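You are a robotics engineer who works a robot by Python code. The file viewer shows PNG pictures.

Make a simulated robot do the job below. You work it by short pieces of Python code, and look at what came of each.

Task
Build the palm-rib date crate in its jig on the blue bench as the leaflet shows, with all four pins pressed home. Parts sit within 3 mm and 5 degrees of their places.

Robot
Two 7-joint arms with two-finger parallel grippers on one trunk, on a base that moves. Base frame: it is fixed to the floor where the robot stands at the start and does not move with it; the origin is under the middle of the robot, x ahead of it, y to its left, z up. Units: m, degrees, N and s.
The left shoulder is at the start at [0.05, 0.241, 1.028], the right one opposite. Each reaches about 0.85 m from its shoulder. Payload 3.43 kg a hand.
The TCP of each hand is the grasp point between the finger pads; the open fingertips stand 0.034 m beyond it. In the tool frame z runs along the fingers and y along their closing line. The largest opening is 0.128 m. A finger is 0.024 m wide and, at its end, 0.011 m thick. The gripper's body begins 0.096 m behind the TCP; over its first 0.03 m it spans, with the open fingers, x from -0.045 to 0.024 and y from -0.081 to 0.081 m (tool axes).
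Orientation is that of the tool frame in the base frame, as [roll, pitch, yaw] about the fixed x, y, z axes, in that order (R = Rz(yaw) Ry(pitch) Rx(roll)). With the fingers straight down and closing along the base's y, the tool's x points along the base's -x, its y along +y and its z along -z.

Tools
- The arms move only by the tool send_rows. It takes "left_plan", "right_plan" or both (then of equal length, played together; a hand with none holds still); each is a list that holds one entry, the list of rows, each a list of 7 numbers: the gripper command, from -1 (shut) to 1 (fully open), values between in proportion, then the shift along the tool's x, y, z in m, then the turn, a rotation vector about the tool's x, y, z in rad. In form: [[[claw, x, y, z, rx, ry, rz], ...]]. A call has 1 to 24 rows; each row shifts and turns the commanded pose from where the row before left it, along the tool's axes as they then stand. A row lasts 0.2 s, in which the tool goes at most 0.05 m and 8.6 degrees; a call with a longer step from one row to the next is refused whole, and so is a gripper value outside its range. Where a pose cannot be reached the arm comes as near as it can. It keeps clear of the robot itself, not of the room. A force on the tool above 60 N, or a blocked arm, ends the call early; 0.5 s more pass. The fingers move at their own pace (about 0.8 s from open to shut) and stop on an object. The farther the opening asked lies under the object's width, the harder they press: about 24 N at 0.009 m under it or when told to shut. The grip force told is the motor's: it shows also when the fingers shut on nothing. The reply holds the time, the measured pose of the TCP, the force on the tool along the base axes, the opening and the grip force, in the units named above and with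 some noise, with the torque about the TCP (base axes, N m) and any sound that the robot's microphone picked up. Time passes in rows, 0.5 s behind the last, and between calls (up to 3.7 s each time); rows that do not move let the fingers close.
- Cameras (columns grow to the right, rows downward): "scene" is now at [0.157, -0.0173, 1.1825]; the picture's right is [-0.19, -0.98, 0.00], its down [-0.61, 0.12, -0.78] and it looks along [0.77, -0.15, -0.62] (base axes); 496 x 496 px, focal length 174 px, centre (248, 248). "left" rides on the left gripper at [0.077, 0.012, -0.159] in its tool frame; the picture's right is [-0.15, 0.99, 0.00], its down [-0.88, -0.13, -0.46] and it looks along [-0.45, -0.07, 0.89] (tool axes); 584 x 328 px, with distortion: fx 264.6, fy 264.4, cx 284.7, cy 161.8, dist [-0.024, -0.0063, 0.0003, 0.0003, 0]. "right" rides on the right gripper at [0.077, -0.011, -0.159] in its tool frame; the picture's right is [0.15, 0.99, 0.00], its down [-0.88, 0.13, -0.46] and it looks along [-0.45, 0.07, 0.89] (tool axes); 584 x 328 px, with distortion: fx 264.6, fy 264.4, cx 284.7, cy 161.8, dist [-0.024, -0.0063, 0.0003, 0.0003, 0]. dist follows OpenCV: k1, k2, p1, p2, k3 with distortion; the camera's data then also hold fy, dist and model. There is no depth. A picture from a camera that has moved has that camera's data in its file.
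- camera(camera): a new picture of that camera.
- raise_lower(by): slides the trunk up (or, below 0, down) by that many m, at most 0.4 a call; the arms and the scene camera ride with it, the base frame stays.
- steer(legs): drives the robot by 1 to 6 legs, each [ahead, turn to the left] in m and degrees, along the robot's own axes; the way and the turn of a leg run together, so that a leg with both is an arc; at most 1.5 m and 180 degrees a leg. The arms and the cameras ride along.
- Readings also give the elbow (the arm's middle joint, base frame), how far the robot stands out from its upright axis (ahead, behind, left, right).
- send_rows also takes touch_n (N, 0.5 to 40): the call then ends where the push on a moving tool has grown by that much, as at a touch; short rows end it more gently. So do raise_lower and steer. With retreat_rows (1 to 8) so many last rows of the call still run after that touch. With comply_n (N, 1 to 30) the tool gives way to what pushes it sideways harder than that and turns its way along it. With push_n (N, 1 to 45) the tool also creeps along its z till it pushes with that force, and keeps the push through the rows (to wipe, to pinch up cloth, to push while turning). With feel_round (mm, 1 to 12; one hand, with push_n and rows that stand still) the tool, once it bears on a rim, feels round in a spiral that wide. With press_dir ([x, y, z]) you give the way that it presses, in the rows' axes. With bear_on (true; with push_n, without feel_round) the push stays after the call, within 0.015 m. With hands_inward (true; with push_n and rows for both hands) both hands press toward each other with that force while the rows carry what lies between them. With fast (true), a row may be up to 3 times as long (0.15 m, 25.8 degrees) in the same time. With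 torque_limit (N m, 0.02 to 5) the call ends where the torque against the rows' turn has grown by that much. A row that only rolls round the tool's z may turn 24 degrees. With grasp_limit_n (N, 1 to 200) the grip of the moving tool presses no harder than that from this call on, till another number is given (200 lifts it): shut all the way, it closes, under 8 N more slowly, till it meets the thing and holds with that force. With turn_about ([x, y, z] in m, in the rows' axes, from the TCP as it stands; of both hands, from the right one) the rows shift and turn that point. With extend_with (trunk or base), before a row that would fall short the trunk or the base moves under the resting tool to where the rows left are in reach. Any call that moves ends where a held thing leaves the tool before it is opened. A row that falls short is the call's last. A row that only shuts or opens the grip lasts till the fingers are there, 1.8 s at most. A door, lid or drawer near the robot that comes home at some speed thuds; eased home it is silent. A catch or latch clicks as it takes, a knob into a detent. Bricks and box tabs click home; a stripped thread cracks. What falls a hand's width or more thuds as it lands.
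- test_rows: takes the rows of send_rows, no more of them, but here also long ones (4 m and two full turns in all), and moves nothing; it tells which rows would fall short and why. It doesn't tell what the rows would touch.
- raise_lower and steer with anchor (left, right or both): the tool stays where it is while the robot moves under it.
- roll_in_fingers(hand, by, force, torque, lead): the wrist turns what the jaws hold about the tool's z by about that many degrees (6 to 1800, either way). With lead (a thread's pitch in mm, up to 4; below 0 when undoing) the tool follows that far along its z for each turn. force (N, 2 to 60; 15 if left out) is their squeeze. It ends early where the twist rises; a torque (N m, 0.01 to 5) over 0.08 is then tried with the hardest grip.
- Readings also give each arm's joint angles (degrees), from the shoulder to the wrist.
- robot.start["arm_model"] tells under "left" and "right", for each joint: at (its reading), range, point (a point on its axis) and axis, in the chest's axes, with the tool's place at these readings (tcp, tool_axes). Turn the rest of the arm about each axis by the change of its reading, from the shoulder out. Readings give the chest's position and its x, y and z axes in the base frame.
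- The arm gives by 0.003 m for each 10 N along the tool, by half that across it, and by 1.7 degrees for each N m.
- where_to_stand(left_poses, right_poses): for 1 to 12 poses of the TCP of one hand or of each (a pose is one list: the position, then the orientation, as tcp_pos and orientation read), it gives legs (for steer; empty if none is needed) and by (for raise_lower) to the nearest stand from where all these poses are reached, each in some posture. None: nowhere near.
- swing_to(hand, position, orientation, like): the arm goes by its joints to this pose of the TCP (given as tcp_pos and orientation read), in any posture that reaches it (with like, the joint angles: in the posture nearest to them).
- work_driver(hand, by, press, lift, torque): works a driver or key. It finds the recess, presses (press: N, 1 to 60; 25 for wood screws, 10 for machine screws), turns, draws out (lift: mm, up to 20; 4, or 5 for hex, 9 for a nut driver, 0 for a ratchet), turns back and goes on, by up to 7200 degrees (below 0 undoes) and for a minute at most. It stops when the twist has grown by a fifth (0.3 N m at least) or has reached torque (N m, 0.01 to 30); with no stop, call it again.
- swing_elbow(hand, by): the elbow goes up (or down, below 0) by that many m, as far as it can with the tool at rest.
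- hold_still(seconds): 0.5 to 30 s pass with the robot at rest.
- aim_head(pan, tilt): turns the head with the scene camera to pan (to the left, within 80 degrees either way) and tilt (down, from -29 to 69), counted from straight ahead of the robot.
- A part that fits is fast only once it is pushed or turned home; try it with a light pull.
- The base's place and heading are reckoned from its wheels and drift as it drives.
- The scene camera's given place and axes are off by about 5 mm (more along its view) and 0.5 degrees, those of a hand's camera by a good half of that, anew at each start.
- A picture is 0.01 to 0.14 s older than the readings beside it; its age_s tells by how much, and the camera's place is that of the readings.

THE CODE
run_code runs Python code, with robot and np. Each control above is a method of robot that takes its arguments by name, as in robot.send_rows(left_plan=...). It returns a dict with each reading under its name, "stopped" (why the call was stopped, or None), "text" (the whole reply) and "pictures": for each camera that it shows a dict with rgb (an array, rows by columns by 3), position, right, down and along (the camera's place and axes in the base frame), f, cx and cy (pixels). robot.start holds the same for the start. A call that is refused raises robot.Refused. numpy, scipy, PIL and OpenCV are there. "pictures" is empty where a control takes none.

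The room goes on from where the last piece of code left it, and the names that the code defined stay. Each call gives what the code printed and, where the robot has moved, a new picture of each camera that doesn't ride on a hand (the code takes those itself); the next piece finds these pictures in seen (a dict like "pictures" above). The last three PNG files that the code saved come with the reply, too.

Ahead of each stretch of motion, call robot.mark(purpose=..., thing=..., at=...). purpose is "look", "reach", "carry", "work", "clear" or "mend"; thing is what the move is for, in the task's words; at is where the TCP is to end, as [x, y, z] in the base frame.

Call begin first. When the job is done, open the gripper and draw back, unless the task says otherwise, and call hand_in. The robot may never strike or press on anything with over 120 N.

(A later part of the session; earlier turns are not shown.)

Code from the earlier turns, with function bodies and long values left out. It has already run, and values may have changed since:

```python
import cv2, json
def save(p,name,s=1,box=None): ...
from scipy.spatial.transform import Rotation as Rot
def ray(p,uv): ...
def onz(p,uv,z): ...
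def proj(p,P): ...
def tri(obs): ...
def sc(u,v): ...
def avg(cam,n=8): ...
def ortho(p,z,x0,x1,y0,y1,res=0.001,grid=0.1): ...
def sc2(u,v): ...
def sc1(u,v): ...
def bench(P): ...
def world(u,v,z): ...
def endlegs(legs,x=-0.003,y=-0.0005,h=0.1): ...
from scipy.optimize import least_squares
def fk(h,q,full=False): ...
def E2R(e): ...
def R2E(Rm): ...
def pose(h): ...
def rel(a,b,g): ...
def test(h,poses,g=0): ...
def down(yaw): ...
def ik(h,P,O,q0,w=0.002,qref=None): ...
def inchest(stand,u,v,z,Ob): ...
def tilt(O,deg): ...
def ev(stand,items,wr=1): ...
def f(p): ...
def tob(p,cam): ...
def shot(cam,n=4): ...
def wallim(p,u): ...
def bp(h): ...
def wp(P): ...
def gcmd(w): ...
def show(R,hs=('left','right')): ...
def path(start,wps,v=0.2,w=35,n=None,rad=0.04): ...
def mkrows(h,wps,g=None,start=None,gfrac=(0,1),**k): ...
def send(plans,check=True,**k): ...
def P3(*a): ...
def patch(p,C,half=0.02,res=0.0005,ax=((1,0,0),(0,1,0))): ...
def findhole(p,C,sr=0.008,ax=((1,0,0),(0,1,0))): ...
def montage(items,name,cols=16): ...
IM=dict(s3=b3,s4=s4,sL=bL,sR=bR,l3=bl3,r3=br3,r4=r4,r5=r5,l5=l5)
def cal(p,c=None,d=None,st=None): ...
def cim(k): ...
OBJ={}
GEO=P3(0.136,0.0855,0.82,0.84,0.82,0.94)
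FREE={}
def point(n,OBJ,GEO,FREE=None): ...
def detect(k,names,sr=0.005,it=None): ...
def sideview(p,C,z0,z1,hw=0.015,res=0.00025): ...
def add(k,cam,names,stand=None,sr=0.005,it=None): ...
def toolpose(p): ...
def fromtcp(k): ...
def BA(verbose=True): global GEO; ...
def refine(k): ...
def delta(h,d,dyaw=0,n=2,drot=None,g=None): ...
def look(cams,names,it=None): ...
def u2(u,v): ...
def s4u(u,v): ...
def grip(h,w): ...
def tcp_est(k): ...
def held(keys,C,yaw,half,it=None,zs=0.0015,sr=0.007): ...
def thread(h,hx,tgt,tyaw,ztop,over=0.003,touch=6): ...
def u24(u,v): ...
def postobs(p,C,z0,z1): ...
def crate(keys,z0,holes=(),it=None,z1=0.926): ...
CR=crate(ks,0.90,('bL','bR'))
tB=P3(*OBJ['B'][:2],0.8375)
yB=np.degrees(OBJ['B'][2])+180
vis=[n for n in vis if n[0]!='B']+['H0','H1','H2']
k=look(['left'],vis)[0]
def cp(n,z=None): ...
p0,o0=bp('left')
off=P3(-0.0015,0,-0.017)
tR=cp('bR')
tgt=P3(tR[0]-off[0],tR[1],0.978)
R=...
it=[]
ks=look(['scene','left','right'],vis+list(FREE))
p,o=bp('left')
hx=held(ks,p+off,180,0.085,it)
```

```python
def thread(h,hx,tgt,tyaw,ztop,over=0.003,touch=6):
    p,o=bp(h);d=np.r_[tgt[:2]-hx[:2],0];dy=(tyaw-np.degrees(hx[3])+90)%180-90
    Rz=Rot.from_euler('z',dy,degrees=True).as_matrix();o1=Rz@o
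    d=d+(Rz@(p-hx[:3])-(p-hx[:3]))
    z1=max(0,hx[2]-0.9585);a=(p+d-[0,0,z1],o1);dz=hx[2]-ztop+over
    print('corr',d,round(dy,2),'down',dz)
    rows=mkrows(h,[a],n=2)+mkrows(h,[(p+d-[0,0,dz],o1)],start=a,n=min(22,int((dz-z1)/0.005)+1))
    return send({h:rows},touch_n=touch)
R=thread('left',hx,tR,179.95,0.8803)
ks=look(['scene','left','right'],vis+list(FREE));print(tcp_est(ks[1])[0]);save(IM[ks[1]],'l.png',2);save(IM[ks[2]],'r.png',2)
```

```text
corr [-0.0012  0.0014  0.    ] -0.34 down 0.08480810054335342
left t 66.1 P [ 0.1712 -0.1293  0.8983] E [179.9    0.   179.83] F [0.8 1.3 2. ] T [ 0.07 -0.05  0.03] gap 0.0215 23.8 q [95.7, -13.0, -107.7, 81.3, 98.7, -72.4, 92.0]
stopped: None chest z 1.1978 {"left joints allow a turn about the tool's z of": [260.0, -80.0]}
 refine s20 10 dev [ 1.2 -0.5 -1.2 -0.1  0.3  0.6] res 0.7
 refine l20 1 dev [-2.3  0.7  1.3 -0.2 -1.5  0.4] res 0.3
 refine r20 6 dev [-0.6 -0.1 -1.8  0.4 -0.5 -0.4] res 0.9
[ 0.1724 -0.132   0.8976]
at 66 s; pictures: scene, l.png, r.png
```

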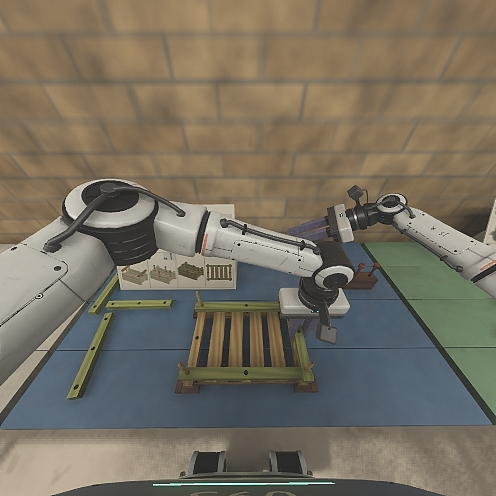

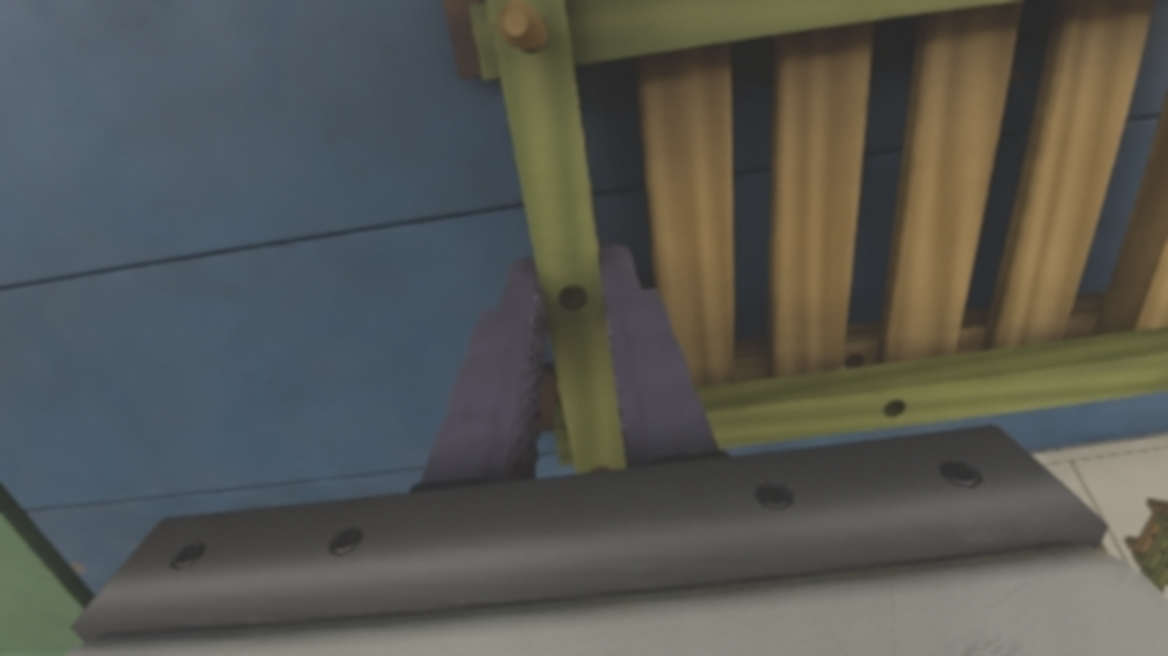

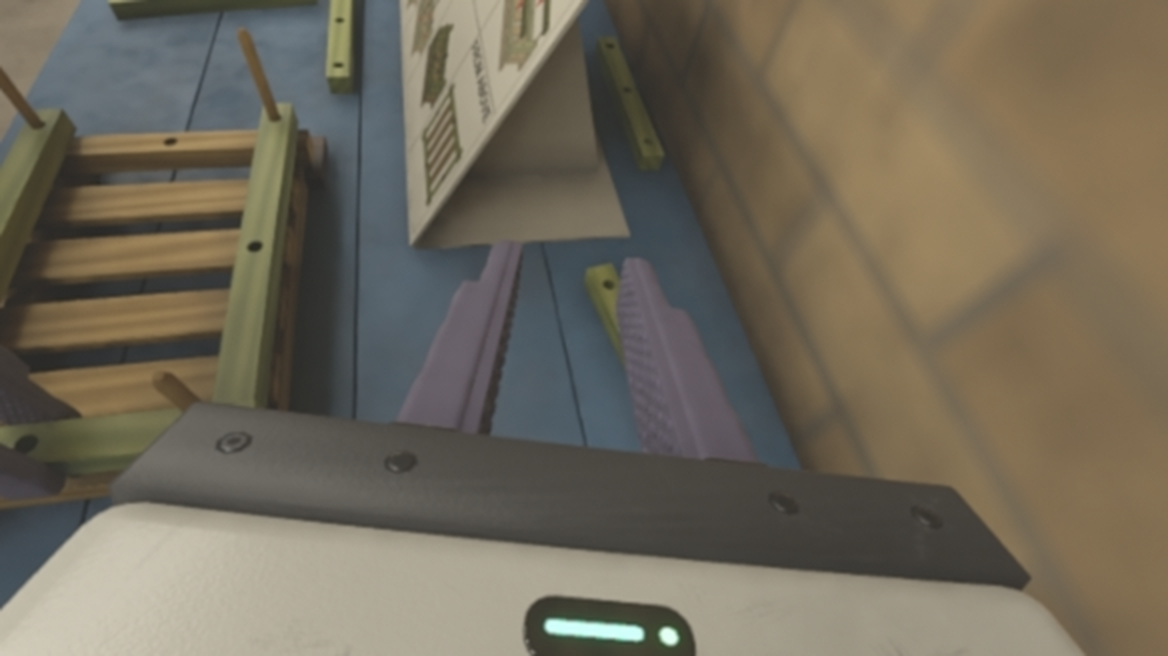

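```python
p0,o0=bp('left');tC=P3(*OBJ['C'][:2],0.8378);yC=np.degrees(OBJ['C'][2])+360
robot.mark(purpose='clear',thing='short rib',at=wp(p0+[0,0,0.1]))
R=send({'left':[grip('left',0.042)]},check=False)
robot.mark(purpose='reach',thing='second short rib',at=wp(tC))
R=send({'left':mkrows('left',[(p0+[0,0,0.10],o0),(P3(tC[0],tC[1],0.998),down(yC)),(P3(tC[0],tC[1],0.875),down(yC))],v=0.2,rad=0.06)})
FREE.clear()
ks=look(['scene','left','right'],vis);print(tcp_est(ks[1])[0],tC);save(IM[ks[1]],'l.png',2)
CR=crate(ks,0.90,('bL',))
```

```text
left t 66.9 P [ 0.1689 -0.1316  0.8939] E [179.9    0.   179.83] F [-1.1 -0.5  0.3] T [0.02 0.   0.01] gap 0.0415 0.0 q [95.5, -13.3, -107.8, 81.2, 98.6, -72.2, 92.2]
stopped: None chest z 1.1976 {'left_mean force': [0.55, 0.93, 2.4], 'right_mean force': [0.16, -0.15, 0.26], "left joints allow a turn about the tool's z of": [260.0, -80.0]}
left t 71.6 P [0.2891 0.3622 0.8741] E [179.8   -0.3  -89.27] F [0.2 0.5 0.2] T [ 0.02  0.01 -0.03] gap 0.0415 0.1 q [100.5, 57.7, -120.7, 92.7, 95.3, -68.0, 123.2]
stopped: None chest z 1.1976 {"left joints allow a turn about the tool's z of": [290.0, -50.0]}
 refine s21 10 dev [-0.3 -0.1 -0.3  0.1  0.4  0.3] res 0.8
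 refine l21 5 dev [ 0.7  0.8  1.1 -0.3 -0.1  0.1] res 0.4
 refine r21 4 dev [-0.1 -0.6 -0.4  0.5 -0.9 -0. ] res 0.6
[0.2878 0.3648 0.8733] [0.2881 0.3616 0.8378]
crate [0.1696 0.0046] -0.29 sd [0.9 0.3 7.3] ['s21bNL', 'r21bFL', 's21bL', 'r21bL'] res mm [ 0.3 -0.3  0.1 -0.1 -0.1  0.4]
at 72 s; pictures: scene, l.png
```

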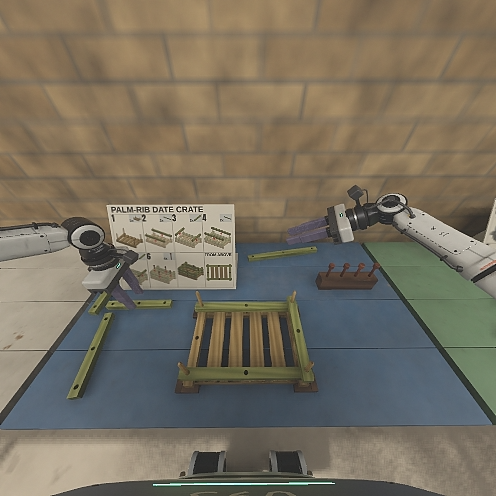

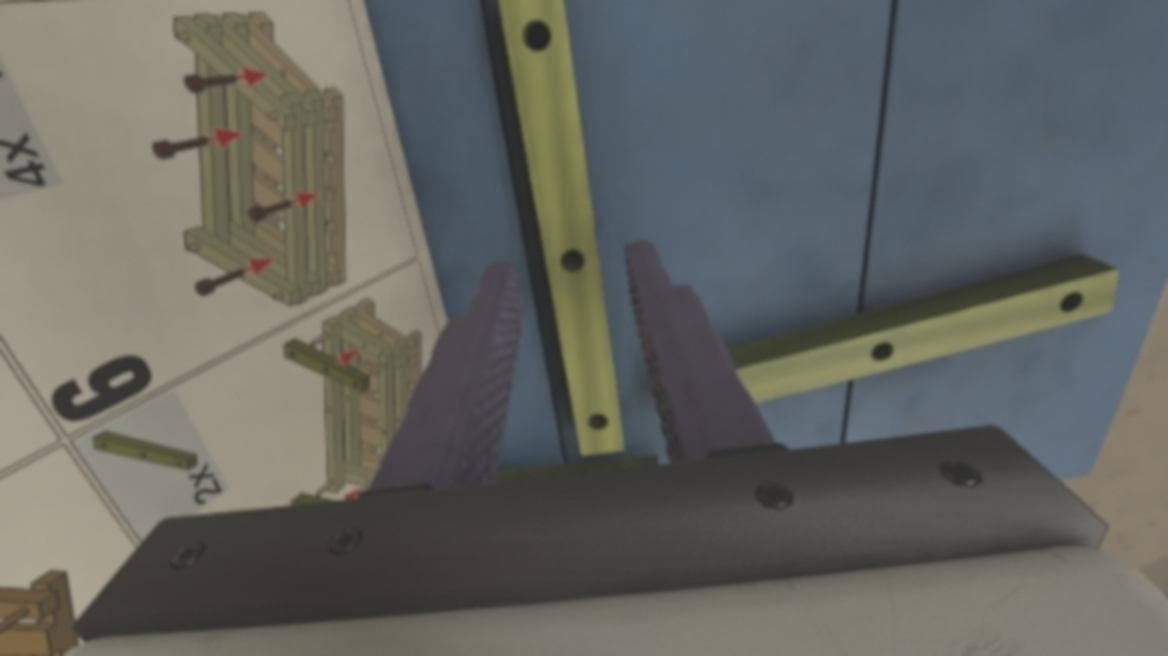

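```python
R=send({'left':mkrows('left',[(tC,down(yC))],v=0.08)+[[-1,0,0,0,0,0,0]]});assert 0.019<R['left_finger_gap']<0.024
vis=[n for n in vis if n[0]!='C']
p0,o0=bp('left');off=P3(-0.001,0,0.8201-p0[2])
tL=cp('bL');tgt=P3(tL[0]-off[0],tL[1],0.962-off[2])
robot.mark(purpose='carry',thing='second short rib',at=wp([tgt[0],tgt[1],0.898]))
R=send({'left':mkrows('left',[(p0+[-0.004,0,0.07],o0),(p0+[-0.04,-0.04,0.165],down(yC-25)),(P3(tgt[0]+0.008,tgt[1]+0.02,0.998),down(181)),(tgt,down(179.9))],v=0.18,rad=0.04)})
FREE['xL0']=cp('bL')
it=[];ks=look(['scene','left','right'],vis)
p,o=bp('left');print(tcp_est(ks[1])[0]);hx=held(ks,p+off,180,0.085,it);CR=crate(ks+['s21','r21'],0.89,('bL',),it=it);print('target',cp('bL'))
save(IM[ks[1]],'l.png',2);save(IM[ks[2]],'r.png',2);montage(it,'m.png',10)
```

```text
left t 73.4 P [0.2886 0.3612 0.8358] E [-179.7     0.2   -88.87] F [ 0.2 -0.4  0.1] T [-0.03  0.04 -0.02] gap 0.0214 23.7 q [95.6, 56.2, -121.3, 91.3, 92.5, -63.2, 125.1]
stopped: None chest z 1.1976 {"left joints allow a turn about the tool's z of": [290.0, -40.0]}
left t 77.4 P [0.1718 0.1416 0.9804] E [-179.8     0.    179.93] F [ 0.6  0.3 -0.4] T [-0.01 -0.01 -0.01] gap 0.0214 23.9 q [110.3, 39.5, -108.6, 123.2, 100.4, -77.1, 80.0]
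stopped: None chest z 1.1978 {"left joints allow a turn about the tool's z of": [250.0, -90.0]}
 refine s22 7 dev [-0.2 -0.   0.   0.1  0.2  0.2] res 0.8
 refine l22 3 dev [ 0.4  1.4  0.6 -0.7 -0.1  0.6] res 0.5
 refine r22 2 dev [-0.  -0.3 -0.2  0.5 -0.4 -0.7] res 0.4
[0.1735 0.1415 0.9799]
held [0.1715 0.1411 0.9656] yaw 180.01 pitch 0.12 sd [0.1 1.7 0.9] [1.13 0.43] [('s22', 2), ('l22', 2)] res px [-0.2  0.3 -0.   0.1]
crate [0.1699 0.0048] -0.15 sd [0.6 0.2 5.1] ['s22bFL', 'l22bNL', 'r22bFL', 's21bNL', 'r21bFL', 's22bL', 'r22bL', 's21bL', 'r21bL'] res mm [ 0.4 -0.5 -0.1  0.2 -0.2  0.1 -0.1 -0.5  1.3  0.1  0.  -0.2  0.5]
target [0.1703 0.1398 0.8403]
at 77 s; pictures: scene, l.png, r.png, m.png
```

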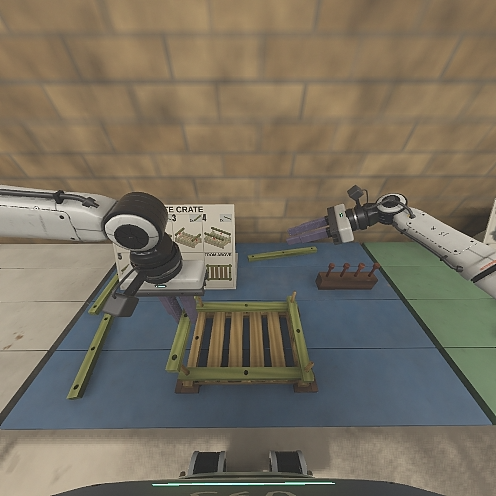

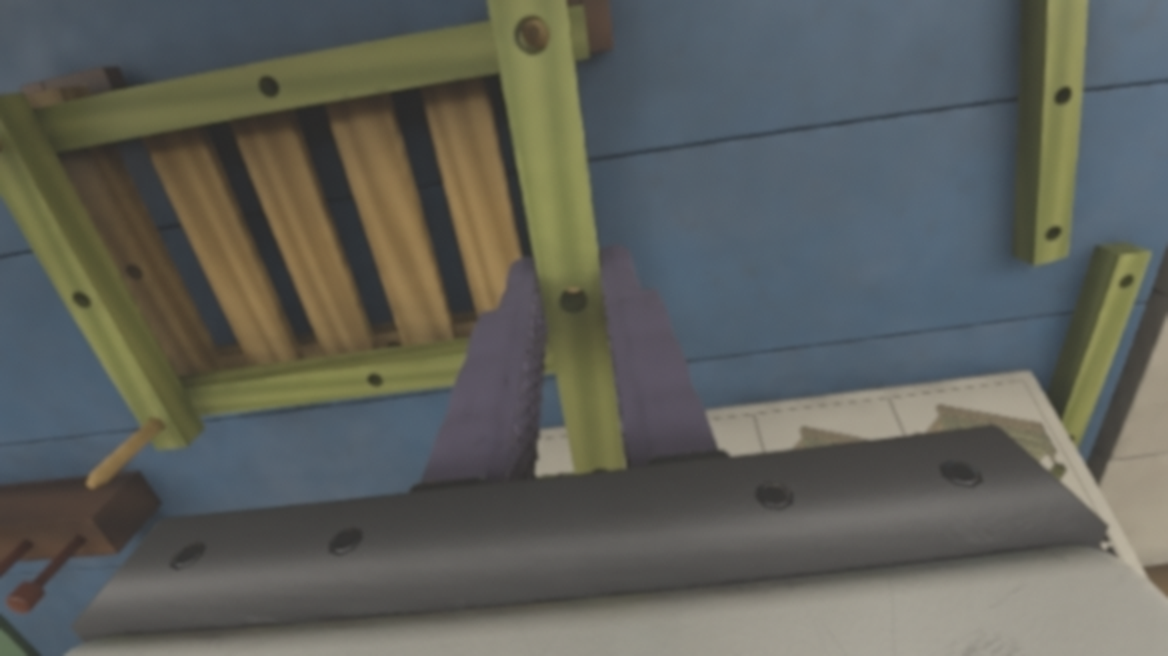

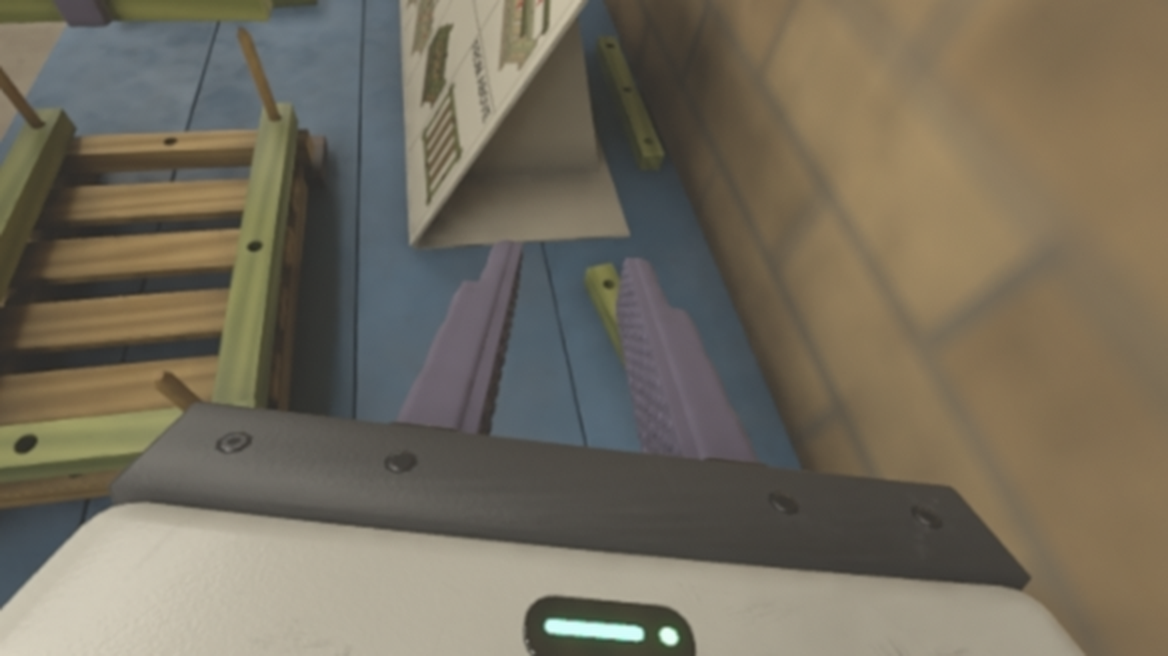

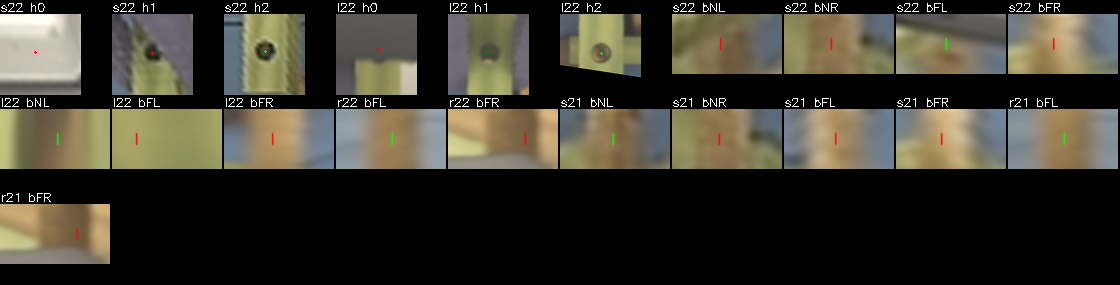

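```python
hx[3]=np.radians(179.93)
R=thread('left',hx,cp('bL'),179.87,0.8803)
ks=look(['scene','left','right'],vis);print(tcp_est(ks[1])[0]);save(IM[ks[1]],'l.png',2);save(IM[ks[2]],'r.png',2)
# leaflet's left edge against rib D
for k in ('l5','l3','s4'): pass
it=[(k,ortho(cim(k),0.8201,0.22,0.48,0.40,0.58,0.0005,0.05)) for k in ('l5','l3','s4')];montage(it,'m.png',3)
print('BL',tri([(cim('l5'),u2(826,360)),(cim('s4'),s4u(272,359)),(cim('l3'),u2(958,161))]))
print('TL',tri([(cim('s4'),s4u(229,104)),(cim('l3'),u2(1113,391))]))
print('TR',tri([(cim('s4'),s4u(612,102)),(cim('l3'),u2(640,449))]))
print('BR',tri([(cim('s4'),s4u(618,357)),(cim('l3'),u2(604,210)),(cim('r17'),u24(495,295))]))
```

```text
corr [-0.0013 -0.0013  0.    ] -0.06 down 0.08828425255592931
left t 81.9 P [0.1706 0.14   0.895 ] E [-179.9    -0.1  -179.87] F [0.1 1.5 1.1] T [-0.02 -0.01  0.07] gap 0.0214 24.0 q [100.9, 36.9, -115.5, 122.0, 87.6, -69.3, 83.8]
stopped: stopped in row 19 (left hand): the force on the tool changed by as much as was asked; the commanded pose now lies on the row's line, as far along as the tool got chest z 1.1977 {"left joints allow a turn about the tool's z of": [250.0, -90.0], 'stopped in row 19 (left hand)': "the force on the tool changed by as much as was asked; the commanded pose now lies on the row's line, as far along as the tool got"}
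 refine s23 7 dev [-0.1 -0.1 -0.3  0.1  0.4  0.4] res 0.7
 refine r23 2 dev [-0.2 -0.4 -0.2  0.6 -0.5 -0.6] res 0.3
[0.1715 0.138  0.8964]
BL (array([0.3523, 0.464 , 0.8051]), [0.0002, 0.0006, 0.0008])
TL (array([0.5019, 0.4631, 1.0661]), [0.0005, 0.0005])
TR (array([0.5011, 0.0438, 1.067 ]), [0.0, 0.0])
BR (array([0.3529, 0.0436, 0.8044]), [0.0007, 0.0011, 0.0012])
at 82 s; pictures: scene, l.png, r.png, m.png
```

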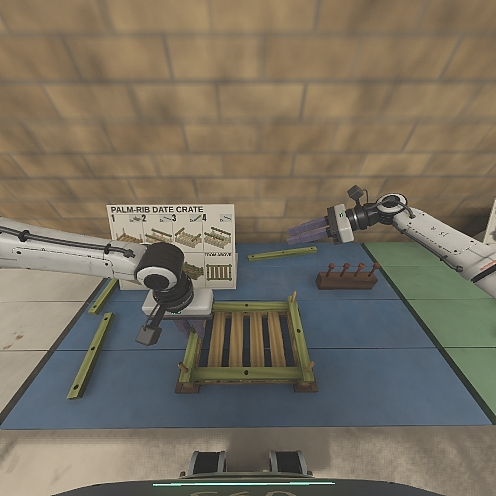

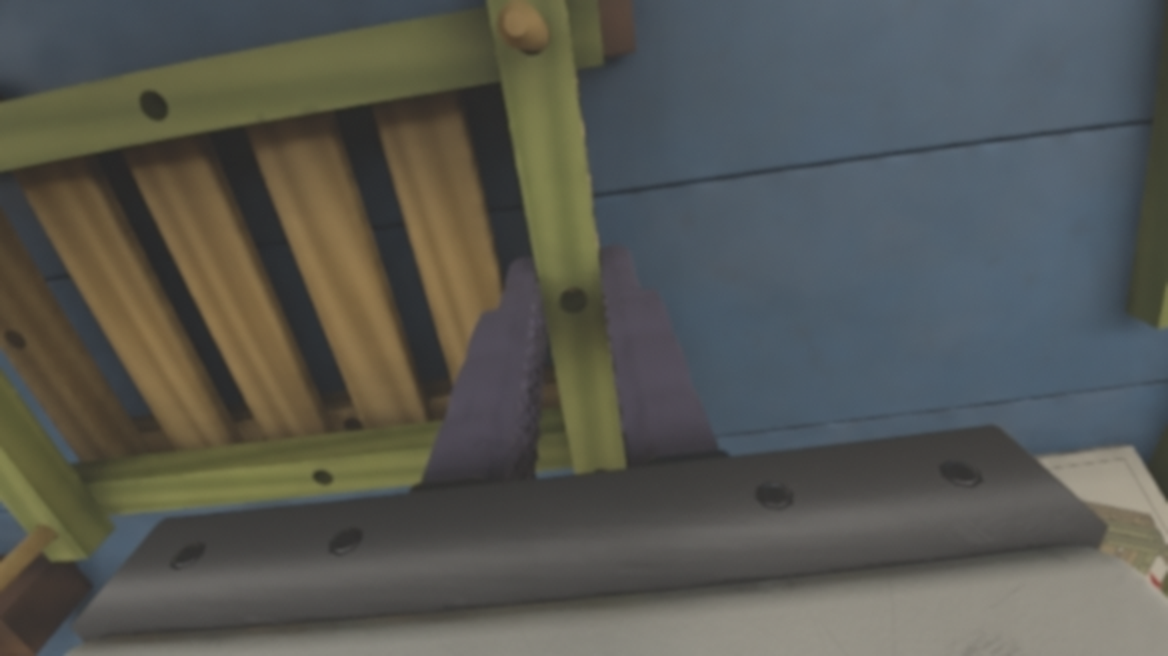

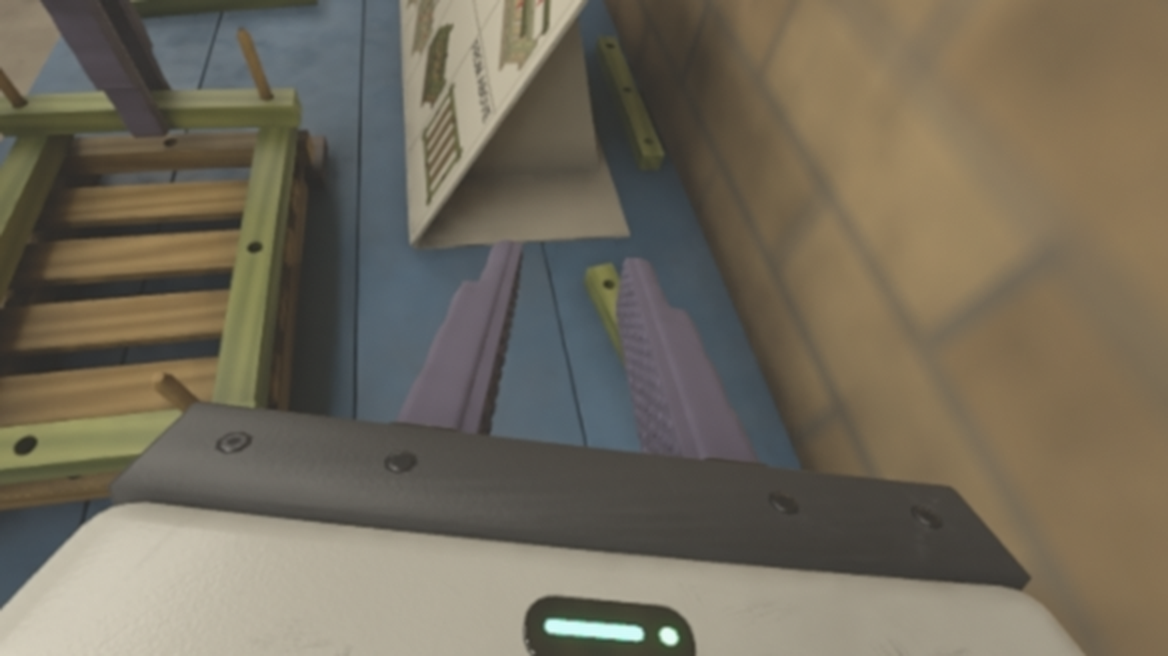

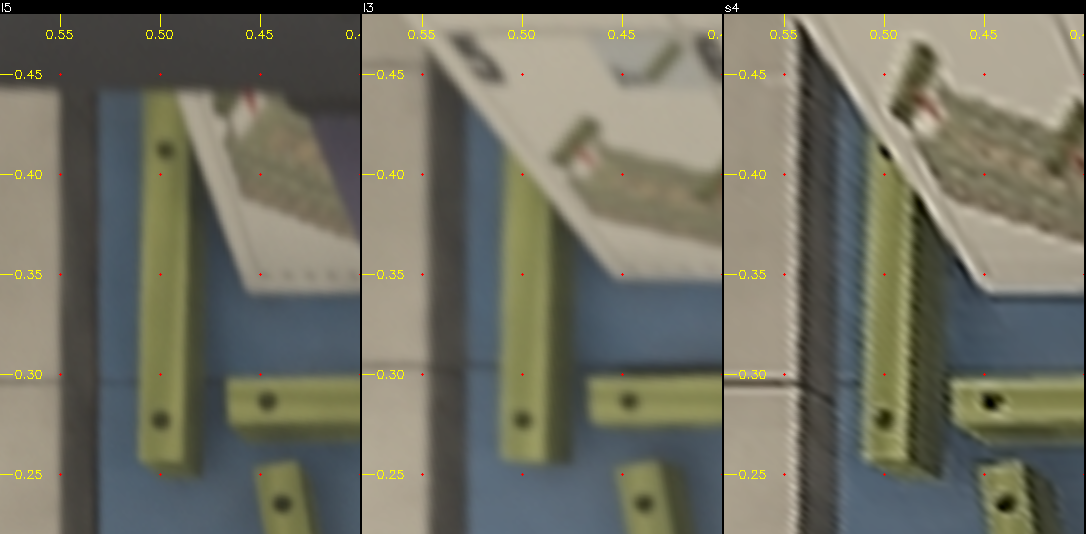

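```python
FREE.clear()
p0,o0=bp('left');aD=OBJ['D'][2];tD=P3(*(OBJ['D'][:2]-0.052*np.array([np.cos(aD),np.sin(aD)])),0.8378);yD=np.degrees(aD)+180
robot.mark(purpose='clear',thing='second short rib',at=wp(p0+[0,0,0.1]))
R=send({'left':[grip('left',0.035)]},check=False)
robot.mark(purpose='reach',thing='third long rib',at=wp(tD))
R=send({'left':mkrows('left',[(p0+[0,0,0.095],o0),(P3(tD[0]-0.02,tD[1],0.99),down(yD)),(P3(tD[0]-0.003,tD[1]+0.001,0.885),down(yD))],v=0.2,rad=0.055)})
ks=look(['scene','left','right'],vis+['D2']);print(tcp_est(ks[1])[0],tD);save(IM[ks[1]],'l.png',2);kfree=ks
save(IM[ks[0]],'s.png',7,(160,280,335,400))
```

```text
left t 82.7 P [0.1713 0.1378 0.8946] E [-179.8    -0.1  -179.97] F [ 0.5  0.1 -0.1] T [-0.01 -0.    0.04] gap 0.0345 0.0 q [100.8, 36.6, -115.4, 122.0, 87.6, -69.3, 84.0]
stopped: None chest z 1.1977 {'left_mean force': [-0.13, 0.74, 0.06], 'right_mean force': [0.01, -0.18, 0.1], "left joints allow a turn about the tool's z of": [250.0, -90.0]}
left t 86.5 P [0.357  0.5037 0.8848] E [-179.8     0.    178.83] F [ 0.4 -0.2  0. ] T [-0.    0.02  0.  ] gap 0.0345 0.0 q [91.6, 52.6, -111.3, 53.5, 103.3, -74.6, -2.1]
stopped: None chest z 1.1976 {"left joints allow a turn about the tool's z of": [170.0, -170.0]}
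 refine s24 7 dev [-0.1 -0.1 -0.3  0.1  0.3  0.3] res 0.7
 refine l24 2 dev [ 0.   0.1  1.1 -0.1 -0.4  0.8] res 0.5
 refine r24 2 dev [-0.1 -0.4 -0.2  0.5 -0.5 -0.7] res 0.4
[0.3602 0.5028 0.8849] [0.3601 0.4983 0.8378]
at 86 s; pictures: scene, l.png, s.png
```

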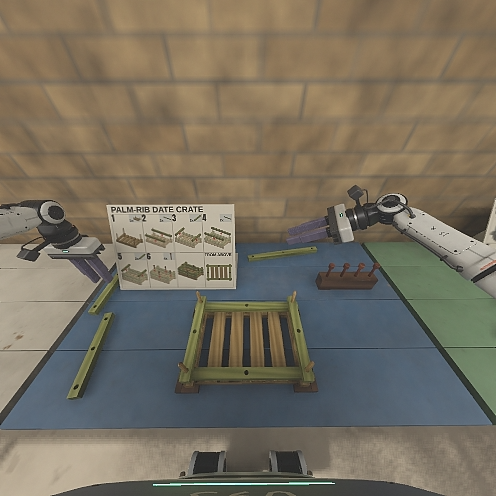

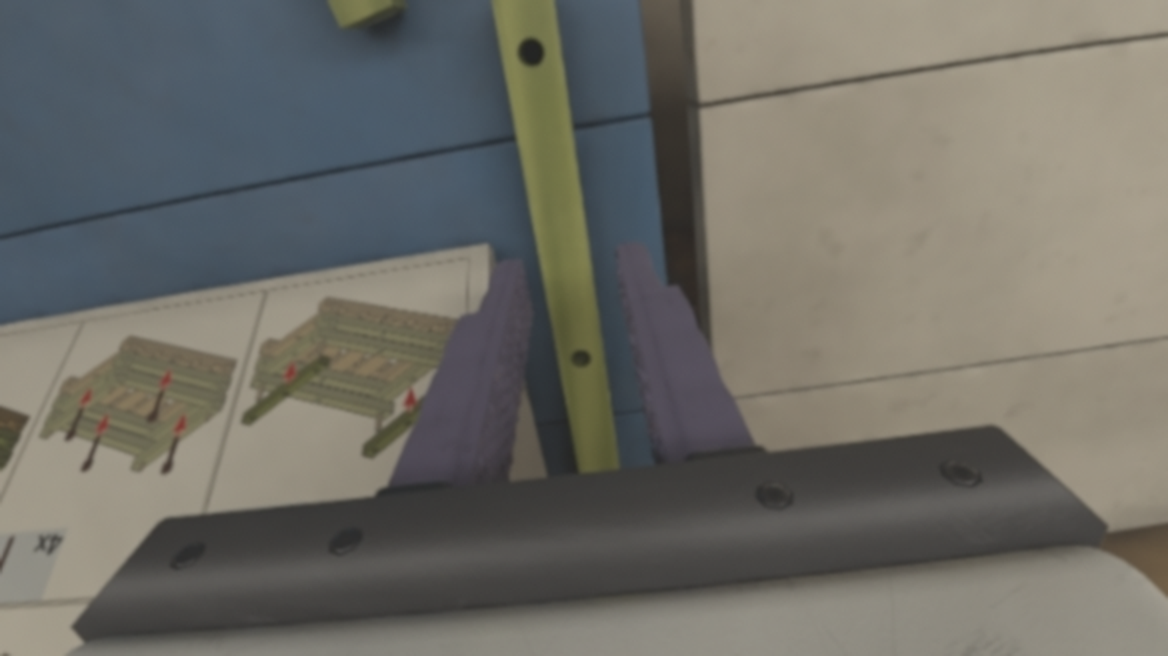

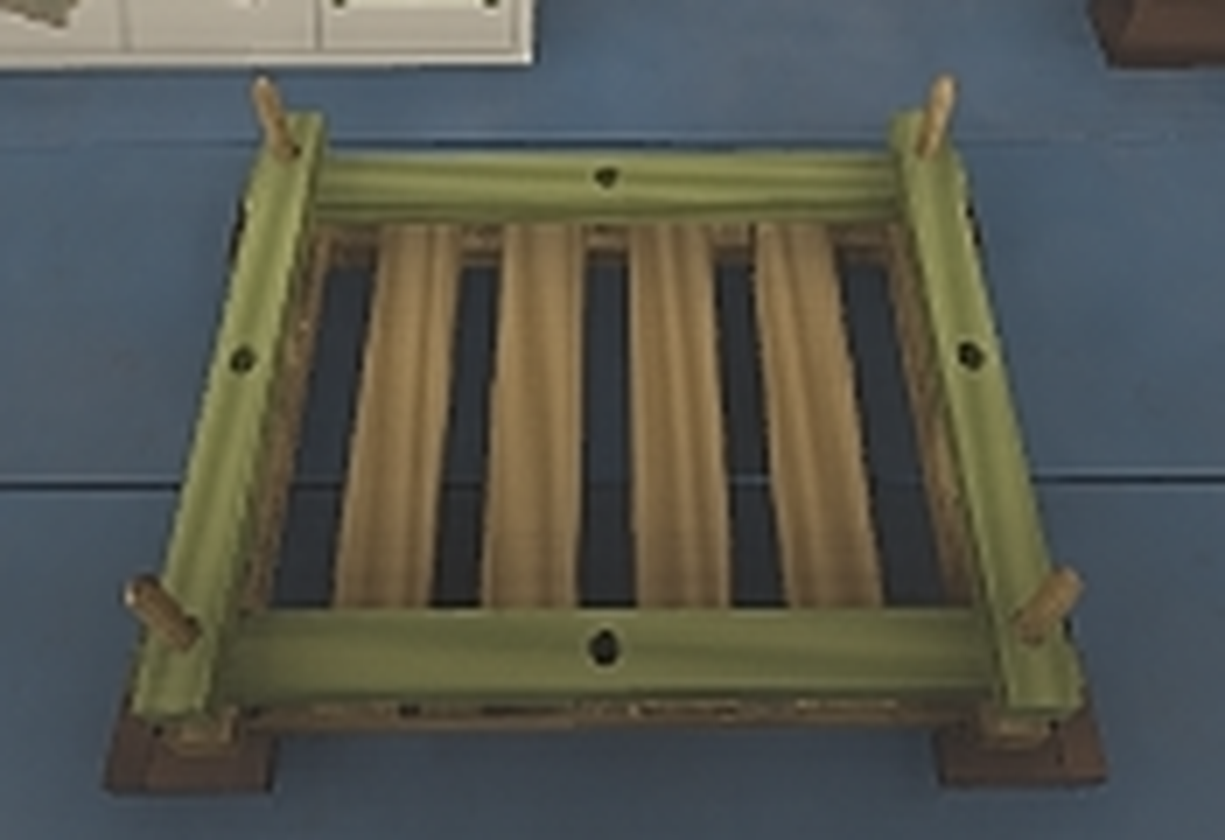

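```python
TOP=dict(bN=0.8603,bF=0.8603,bL=0.8803,bR=0.8803)
def crate2(keys,z0=0.905,sr=0.004,it=None,prior=(0.002,0.002,0.01),skip=()):
    po=[];ho=[]
    for k in keys:
        p=cim(k)
        for n in ('bNL','bNR','bFL','bFR'):
            r=postobs(p,cp(n),z0,0.928) if z0<0.92 else None
            if r and r['ok']: po.append((k,n,r))
        for n in TOP:
            if n in skip: continue
            r=findhole(p,cp(n,TOP[n]),sr)
            if r and it is not None: it.append((k+' '+n,r['vis']))
            if r and r['ok']: ho.append((k,n,r['P']))
    def f(x):
        return np.r_[[(r['l']@point(n,{'b':x},GEO)[:2]-r['c'])/0.0005 for k,n,r in po],np.ravel([(point(n,{'b':x},GEO)-P)[:2]/0.0007 for k,n,P in ho]),(x-CR)/prior]
    s=least_squares(f,CR,x_scale=1e-3,loss='soft_l1');sd=np.sqrt(np.diag(np.linalg.inv(s.jac.T@s.jac)))
    print('crate',s.x[:2],round(np.degrees(s.x[2]),2),'sd',(sd*1e3).round(1),[k+n for k,n,r in po],'res',(s.fun[:len(po)]*0.5).round(1))
    for k,n,P in ho: print('   ',k,n,P,((P-point(n,{'b':s.x},GEO))[:2]*1e3).round(1))
    return s.x,ho
CR,ho=crate2([kfree[0],kfree[2]])
R=send({'left':delta('left',[0.001,-0.0042,-0.047],0,n=5)+[[-1,0,0,0,0,0,0]]});assert 0.019<R['left_finger_gap']<0.024
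vis=[n for n in vis if n[0]!='D']
k=look(['left'],vis)[0];print(tcp_est(k)[0]);hx=held([k],P3(*OBJ['D'][:2],0.8201),yD,0.135,zs=0.0003);save(IM[k],'l.png',2);kD=k
```

```text
crate [0.1707 0.0032] 0.04 sd [0.3 0.3 2.7] ['s24bNL', 's24bFL', 'r24bFL'] res [0.2 0.3 0.1]
    s24 bN [0.0852 0.0042 0.8603] [-0.6  1. ]
    s24 bF [0.2556 0.0036 0.8603] [-0.   0.3]
    s24 bL [0.1705 0.1382 0.8803] [-0.1 -0.1]
    s24 bR [ 0.1704 -0.1315  0.8803] [-0.4  0.3]
    r24 bF [0.2565 0.0022 0.8603] [ 0.9 -1.1]
    r24 bL [0.1716 0.1365 0.8803] [ 1.  -1.8]
    r24 bR [ 0.1723 -0.133   0.8803] [ 1.5 -1.2]
left t 88.5 P [0.3588 0.4974 0.8392] E [-179.8     0.1   178.83] F [ 0.6 -0.2 -0.1] T [ 0.02 -0.03  0.02] gap 0.0211 24.1 q [86.6, 50.3, -112.7, 51.3, 104.9, -68.9, -2.4]
stopped: None chest z 1.1983 {"left joints allow a turn about the tool's z of": [170.0, -180.0]}
[0.3599 0.4968 0.8402]
held [0.4121 0.4957 0.8202] yaw 179.47 pitch 0.01 sd [0.1 0.6 0.3] [0.28 0.46] [('l25', 1), ('l25', 2)] res px [-0.2 -0.8  0.   0. ]
at 89 s; pictures: scene, l.png
```

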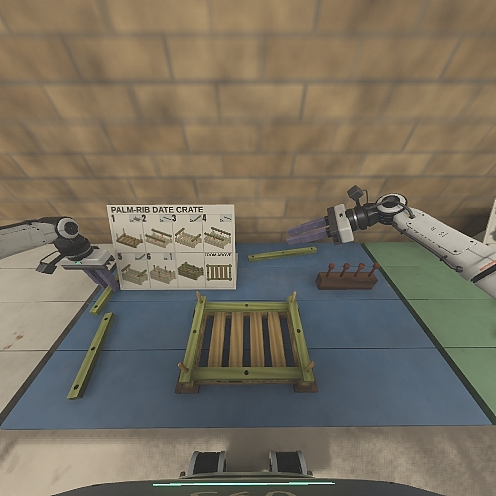

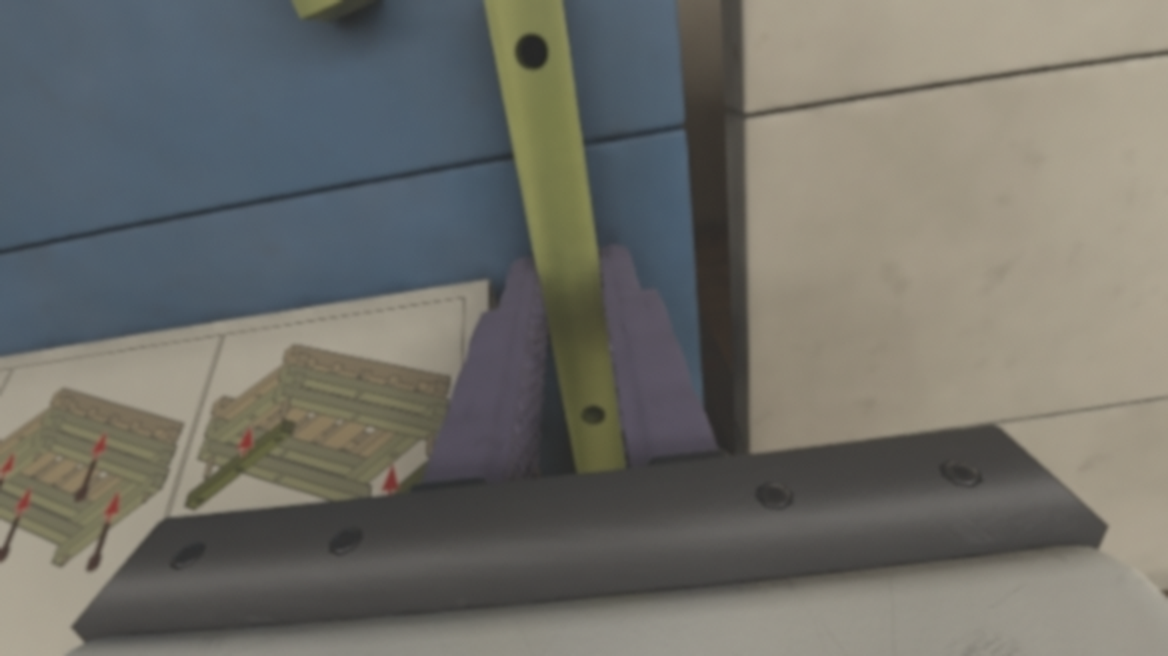

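```python
CR,ho=crate2([kfree[0]])
p0,o0=bp('left');tN=cp('bN');tgt=P3(tN[0],tN[1]+0.0525,0.984)
robot.mark(purpose='carry',thing='third long rib',at=wp([tgt[0],tgt[1],0.92]))
R=send({'left':mkrows('left',[(p0+[-0.005,0.003,0.06],o0),(P3(0.20,0.495,1.0),o0)],v=0.16,rad=0.04)})
ks=look(['scene','left'],vis);p,o=bp('left');hx=held(ks,p+[0.053,-0.001,-0.02],179,0.135);save(IM[ks[1]],'l.png',2)
print([findhole(cim(k),tcp_est(k)[0]+[d,0,-0.02],0.005)['uv'] for k in (kD,ks[1]) for d in (0.052,-0.083)])
```

```text
crate [0.1704 0.0036] -0.04 sd [0.3 0.4 3. ] ['s24bNL'] res [0.1]
    s24 bN [0.0852 0.0042 0.8603] [-0.3  0.5]
    s24 bF [0.2556 0.0035 0.8603] [ 0.3 -0. ]
    s24 bL [0.1704 0.1382 0.8803] [-0.  -0.5]
    s24 bR [ 0.1704 -0.1315  0.8803] [ 0.1 -0.1]
left t 91.0 P [0.1998 0.4923 1.0003] E [-179.8     0.    178.83] F [ 0.1 -0.4 -0.6] T [-0.    0.01 -0.05] gap 0.0211 24.1 q [115.0, 85.6, -109.2, 100.9, 93.1, -95.3, 14.1]
stopped: None chest z 1.1969 {"left joints allow a turn about the tool's z of": [180.0, -150.0]}
 refine s26 6 dev [-0.  -0.2 -0.5  0.2  0.3  0. ] res 0.5
 refine l26 3 dev [-0.2  1.5  0.7 -0.7 -0.3  1.2] res 0.3
held [0.2532 0.4915 0.9826] yaw 179.34 pitch 0.01 sd [0.1 0.4 0.7] [0.17 0.34] [('s26', 0), ('s26', 1), ('l26', 1), ('l26', 2)] res px [-0.1  0.1  0.   0.1 -0.5 -0.7  0.   0.1]
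[array([296.2883, 206.9627]), array([265.5481,  25.5052]), array([296.0479, 207.0406]), array([265.4553,  25.3527])]
at 91 s; pictures: scene, l.png
```

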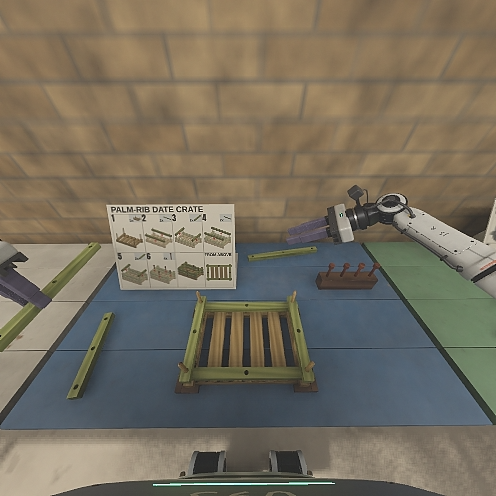

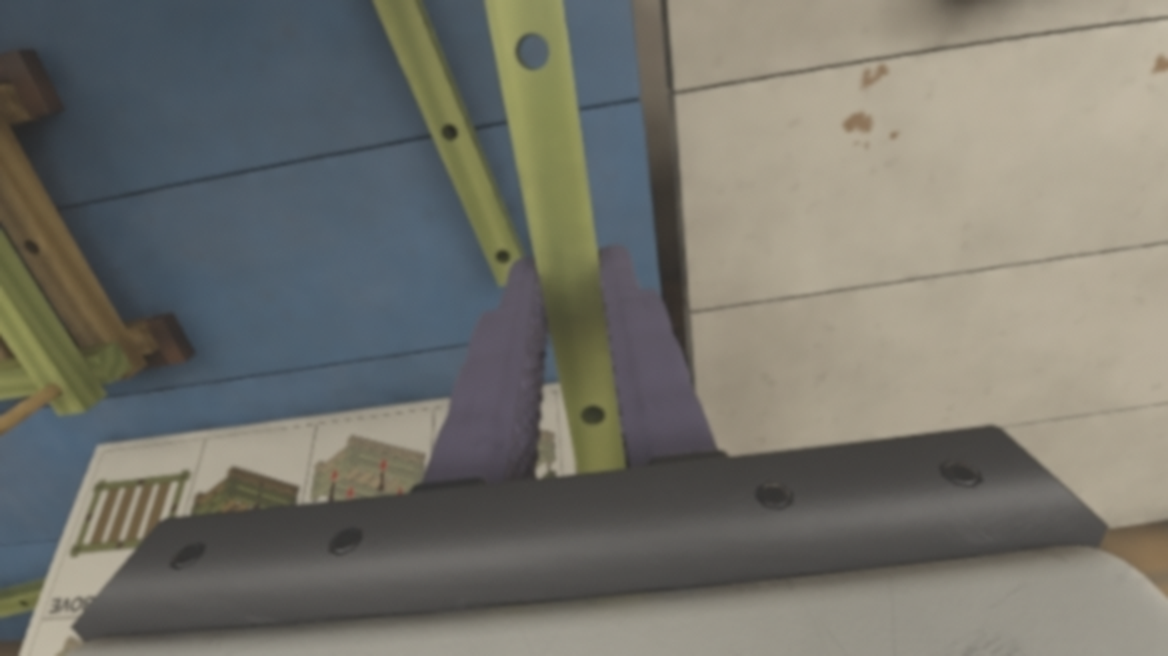

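```python
for k,n,P in ho: FREE['x'+n[1]+'1']=P
tgt=P3(tN[0],tN[1]+0.053,0.981)
R=send({'left':mkrows('left',[(P3(0.16,0.24,1.0),down(122)),(P3(tgt[0]+0.008,tgt[1]+0.018,0.998),down(90.5)),(tgt,down(89.5))],v=0.18,rad=0.1)})
it=[];ks=look(['scene','left'],vis+list(FREE))
p,o=bp('left');print(tcp_est(ks[1])[0]);hx=held(ks,p+[0,-0.053,-0.019],90,0.135,it);print('target',tN)
save(IM[ks[1]],'l.png',2);montage(it,'m.png',10)
```

```text
left t 94.6 P [0.086  0.0582 0.9773] E [179.7   -0.1   89.33] F [ 0.3  0.8 -0.7] T [ 0.03 -0.02  0.  ] gap 0.0211 23.6 q [107.9, 22.1, -101.8, 131.1, 99.3, -75.7, 15.6]
stopped: None chest z 1.1983 {"left joints allow a turn about the tool's z of": [190.0, -160.0]}
 refine s27 8 dev [-0.2  0.   0.1  0.   0.2  0.3] res 0.8
 refine l27 1 dev [ 0.4  2.  -0.  -1.2  0.3  0.7] res 0.4
[0.0852 0.0559 0.9782]
held [0.0842 0.0039 0.9595] yaw 89.60 pitch -0.23 sd [0.2 0.1 0.8] [0.1  0.38] [('s27', 0), ('s27', 1), ('l27', 1), ('l27', 2)] res px [-0.2  0.  -0.6 -0.  -0.2  0.   0.   0.1]
target [0.0854 0.0037 0.8206]
at 95 s; pictures: scene, l.png, m.png
```

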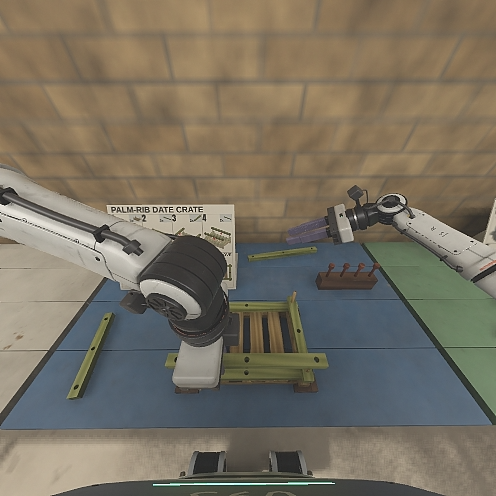

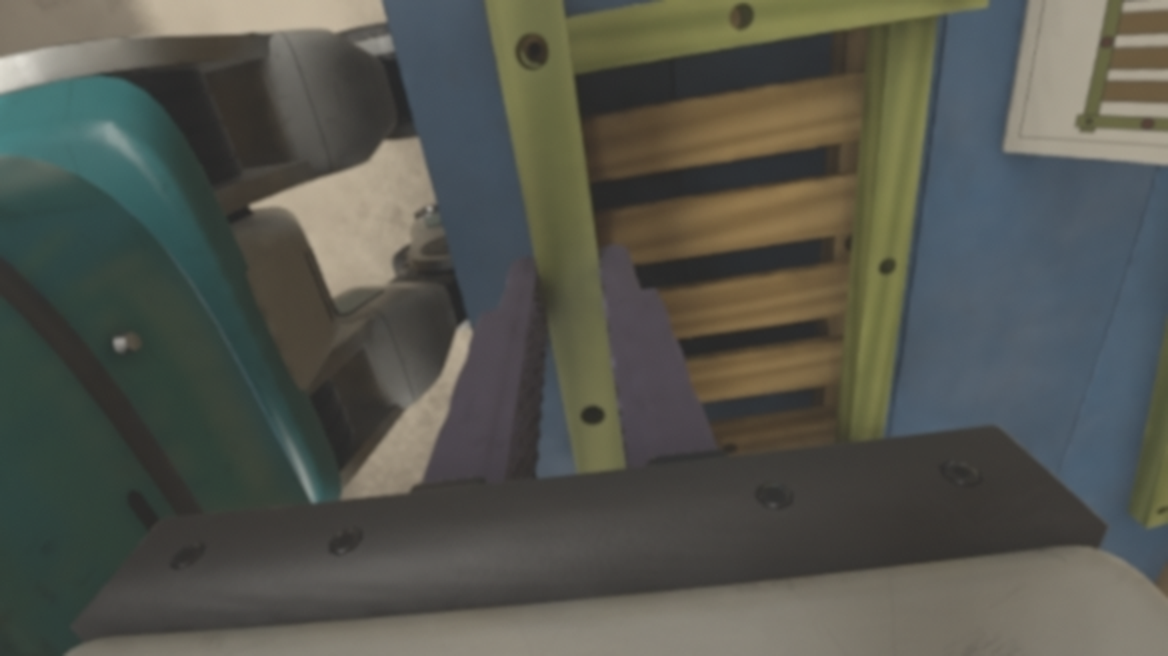

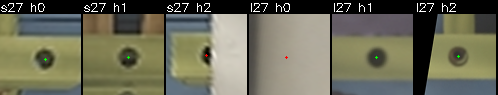

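```python
R=thread('left',hx,tN,89.96,0.9003,over=0.002,touch=5)
ks=look(['scene','left','right'],vis+list(FREE));print(tcp_est(ks[1])[0]);save(IM[ks[1]],'l.png',2);save(IM[ks[0]],'s.png',7,(160,280,335,400))
print(tri([(cim(k),findhole(cim(k),cp('bN',0.9003),0.005)['uv']) for k in ks[:2]]))
```

```text
corr [ 0.0009 -0.0002  0.    ] 0.36 down 0.0611626337620198
left t 98.0 P [0.0869 0.0592 0.921 ] E [-179.9     0.     89.93] F [-2.8  0.   1. ] T [0.01 0.04 0.06] gap 0.0211 24.1 q [101.2, 20.6, -109.0, 130.3, 88.5, -71.9, 18.2]
stopped: None chest z 1.1983 {"left joints allow a turn about the tool's z of": [190.0, -150.0]}
 refine s28 8 dev [-0.2  0.   0.1  0.   0.3  0.3] res 0.7
 refine l28 1 dev [ 0.   1.6 -0.  -0.8  0.   0.6] res 0.2
 refine r28 5 dev [-0.6 -1.8 -1.3 -0.6 -1.   0.8] res 1.0
[0.0861 0.0568 0.9193]
(array([0.0854, 0.0046, 0.9003]), [0.0001, 0.0001])
at 98 s; pictures: scene, l.png, s.png
```

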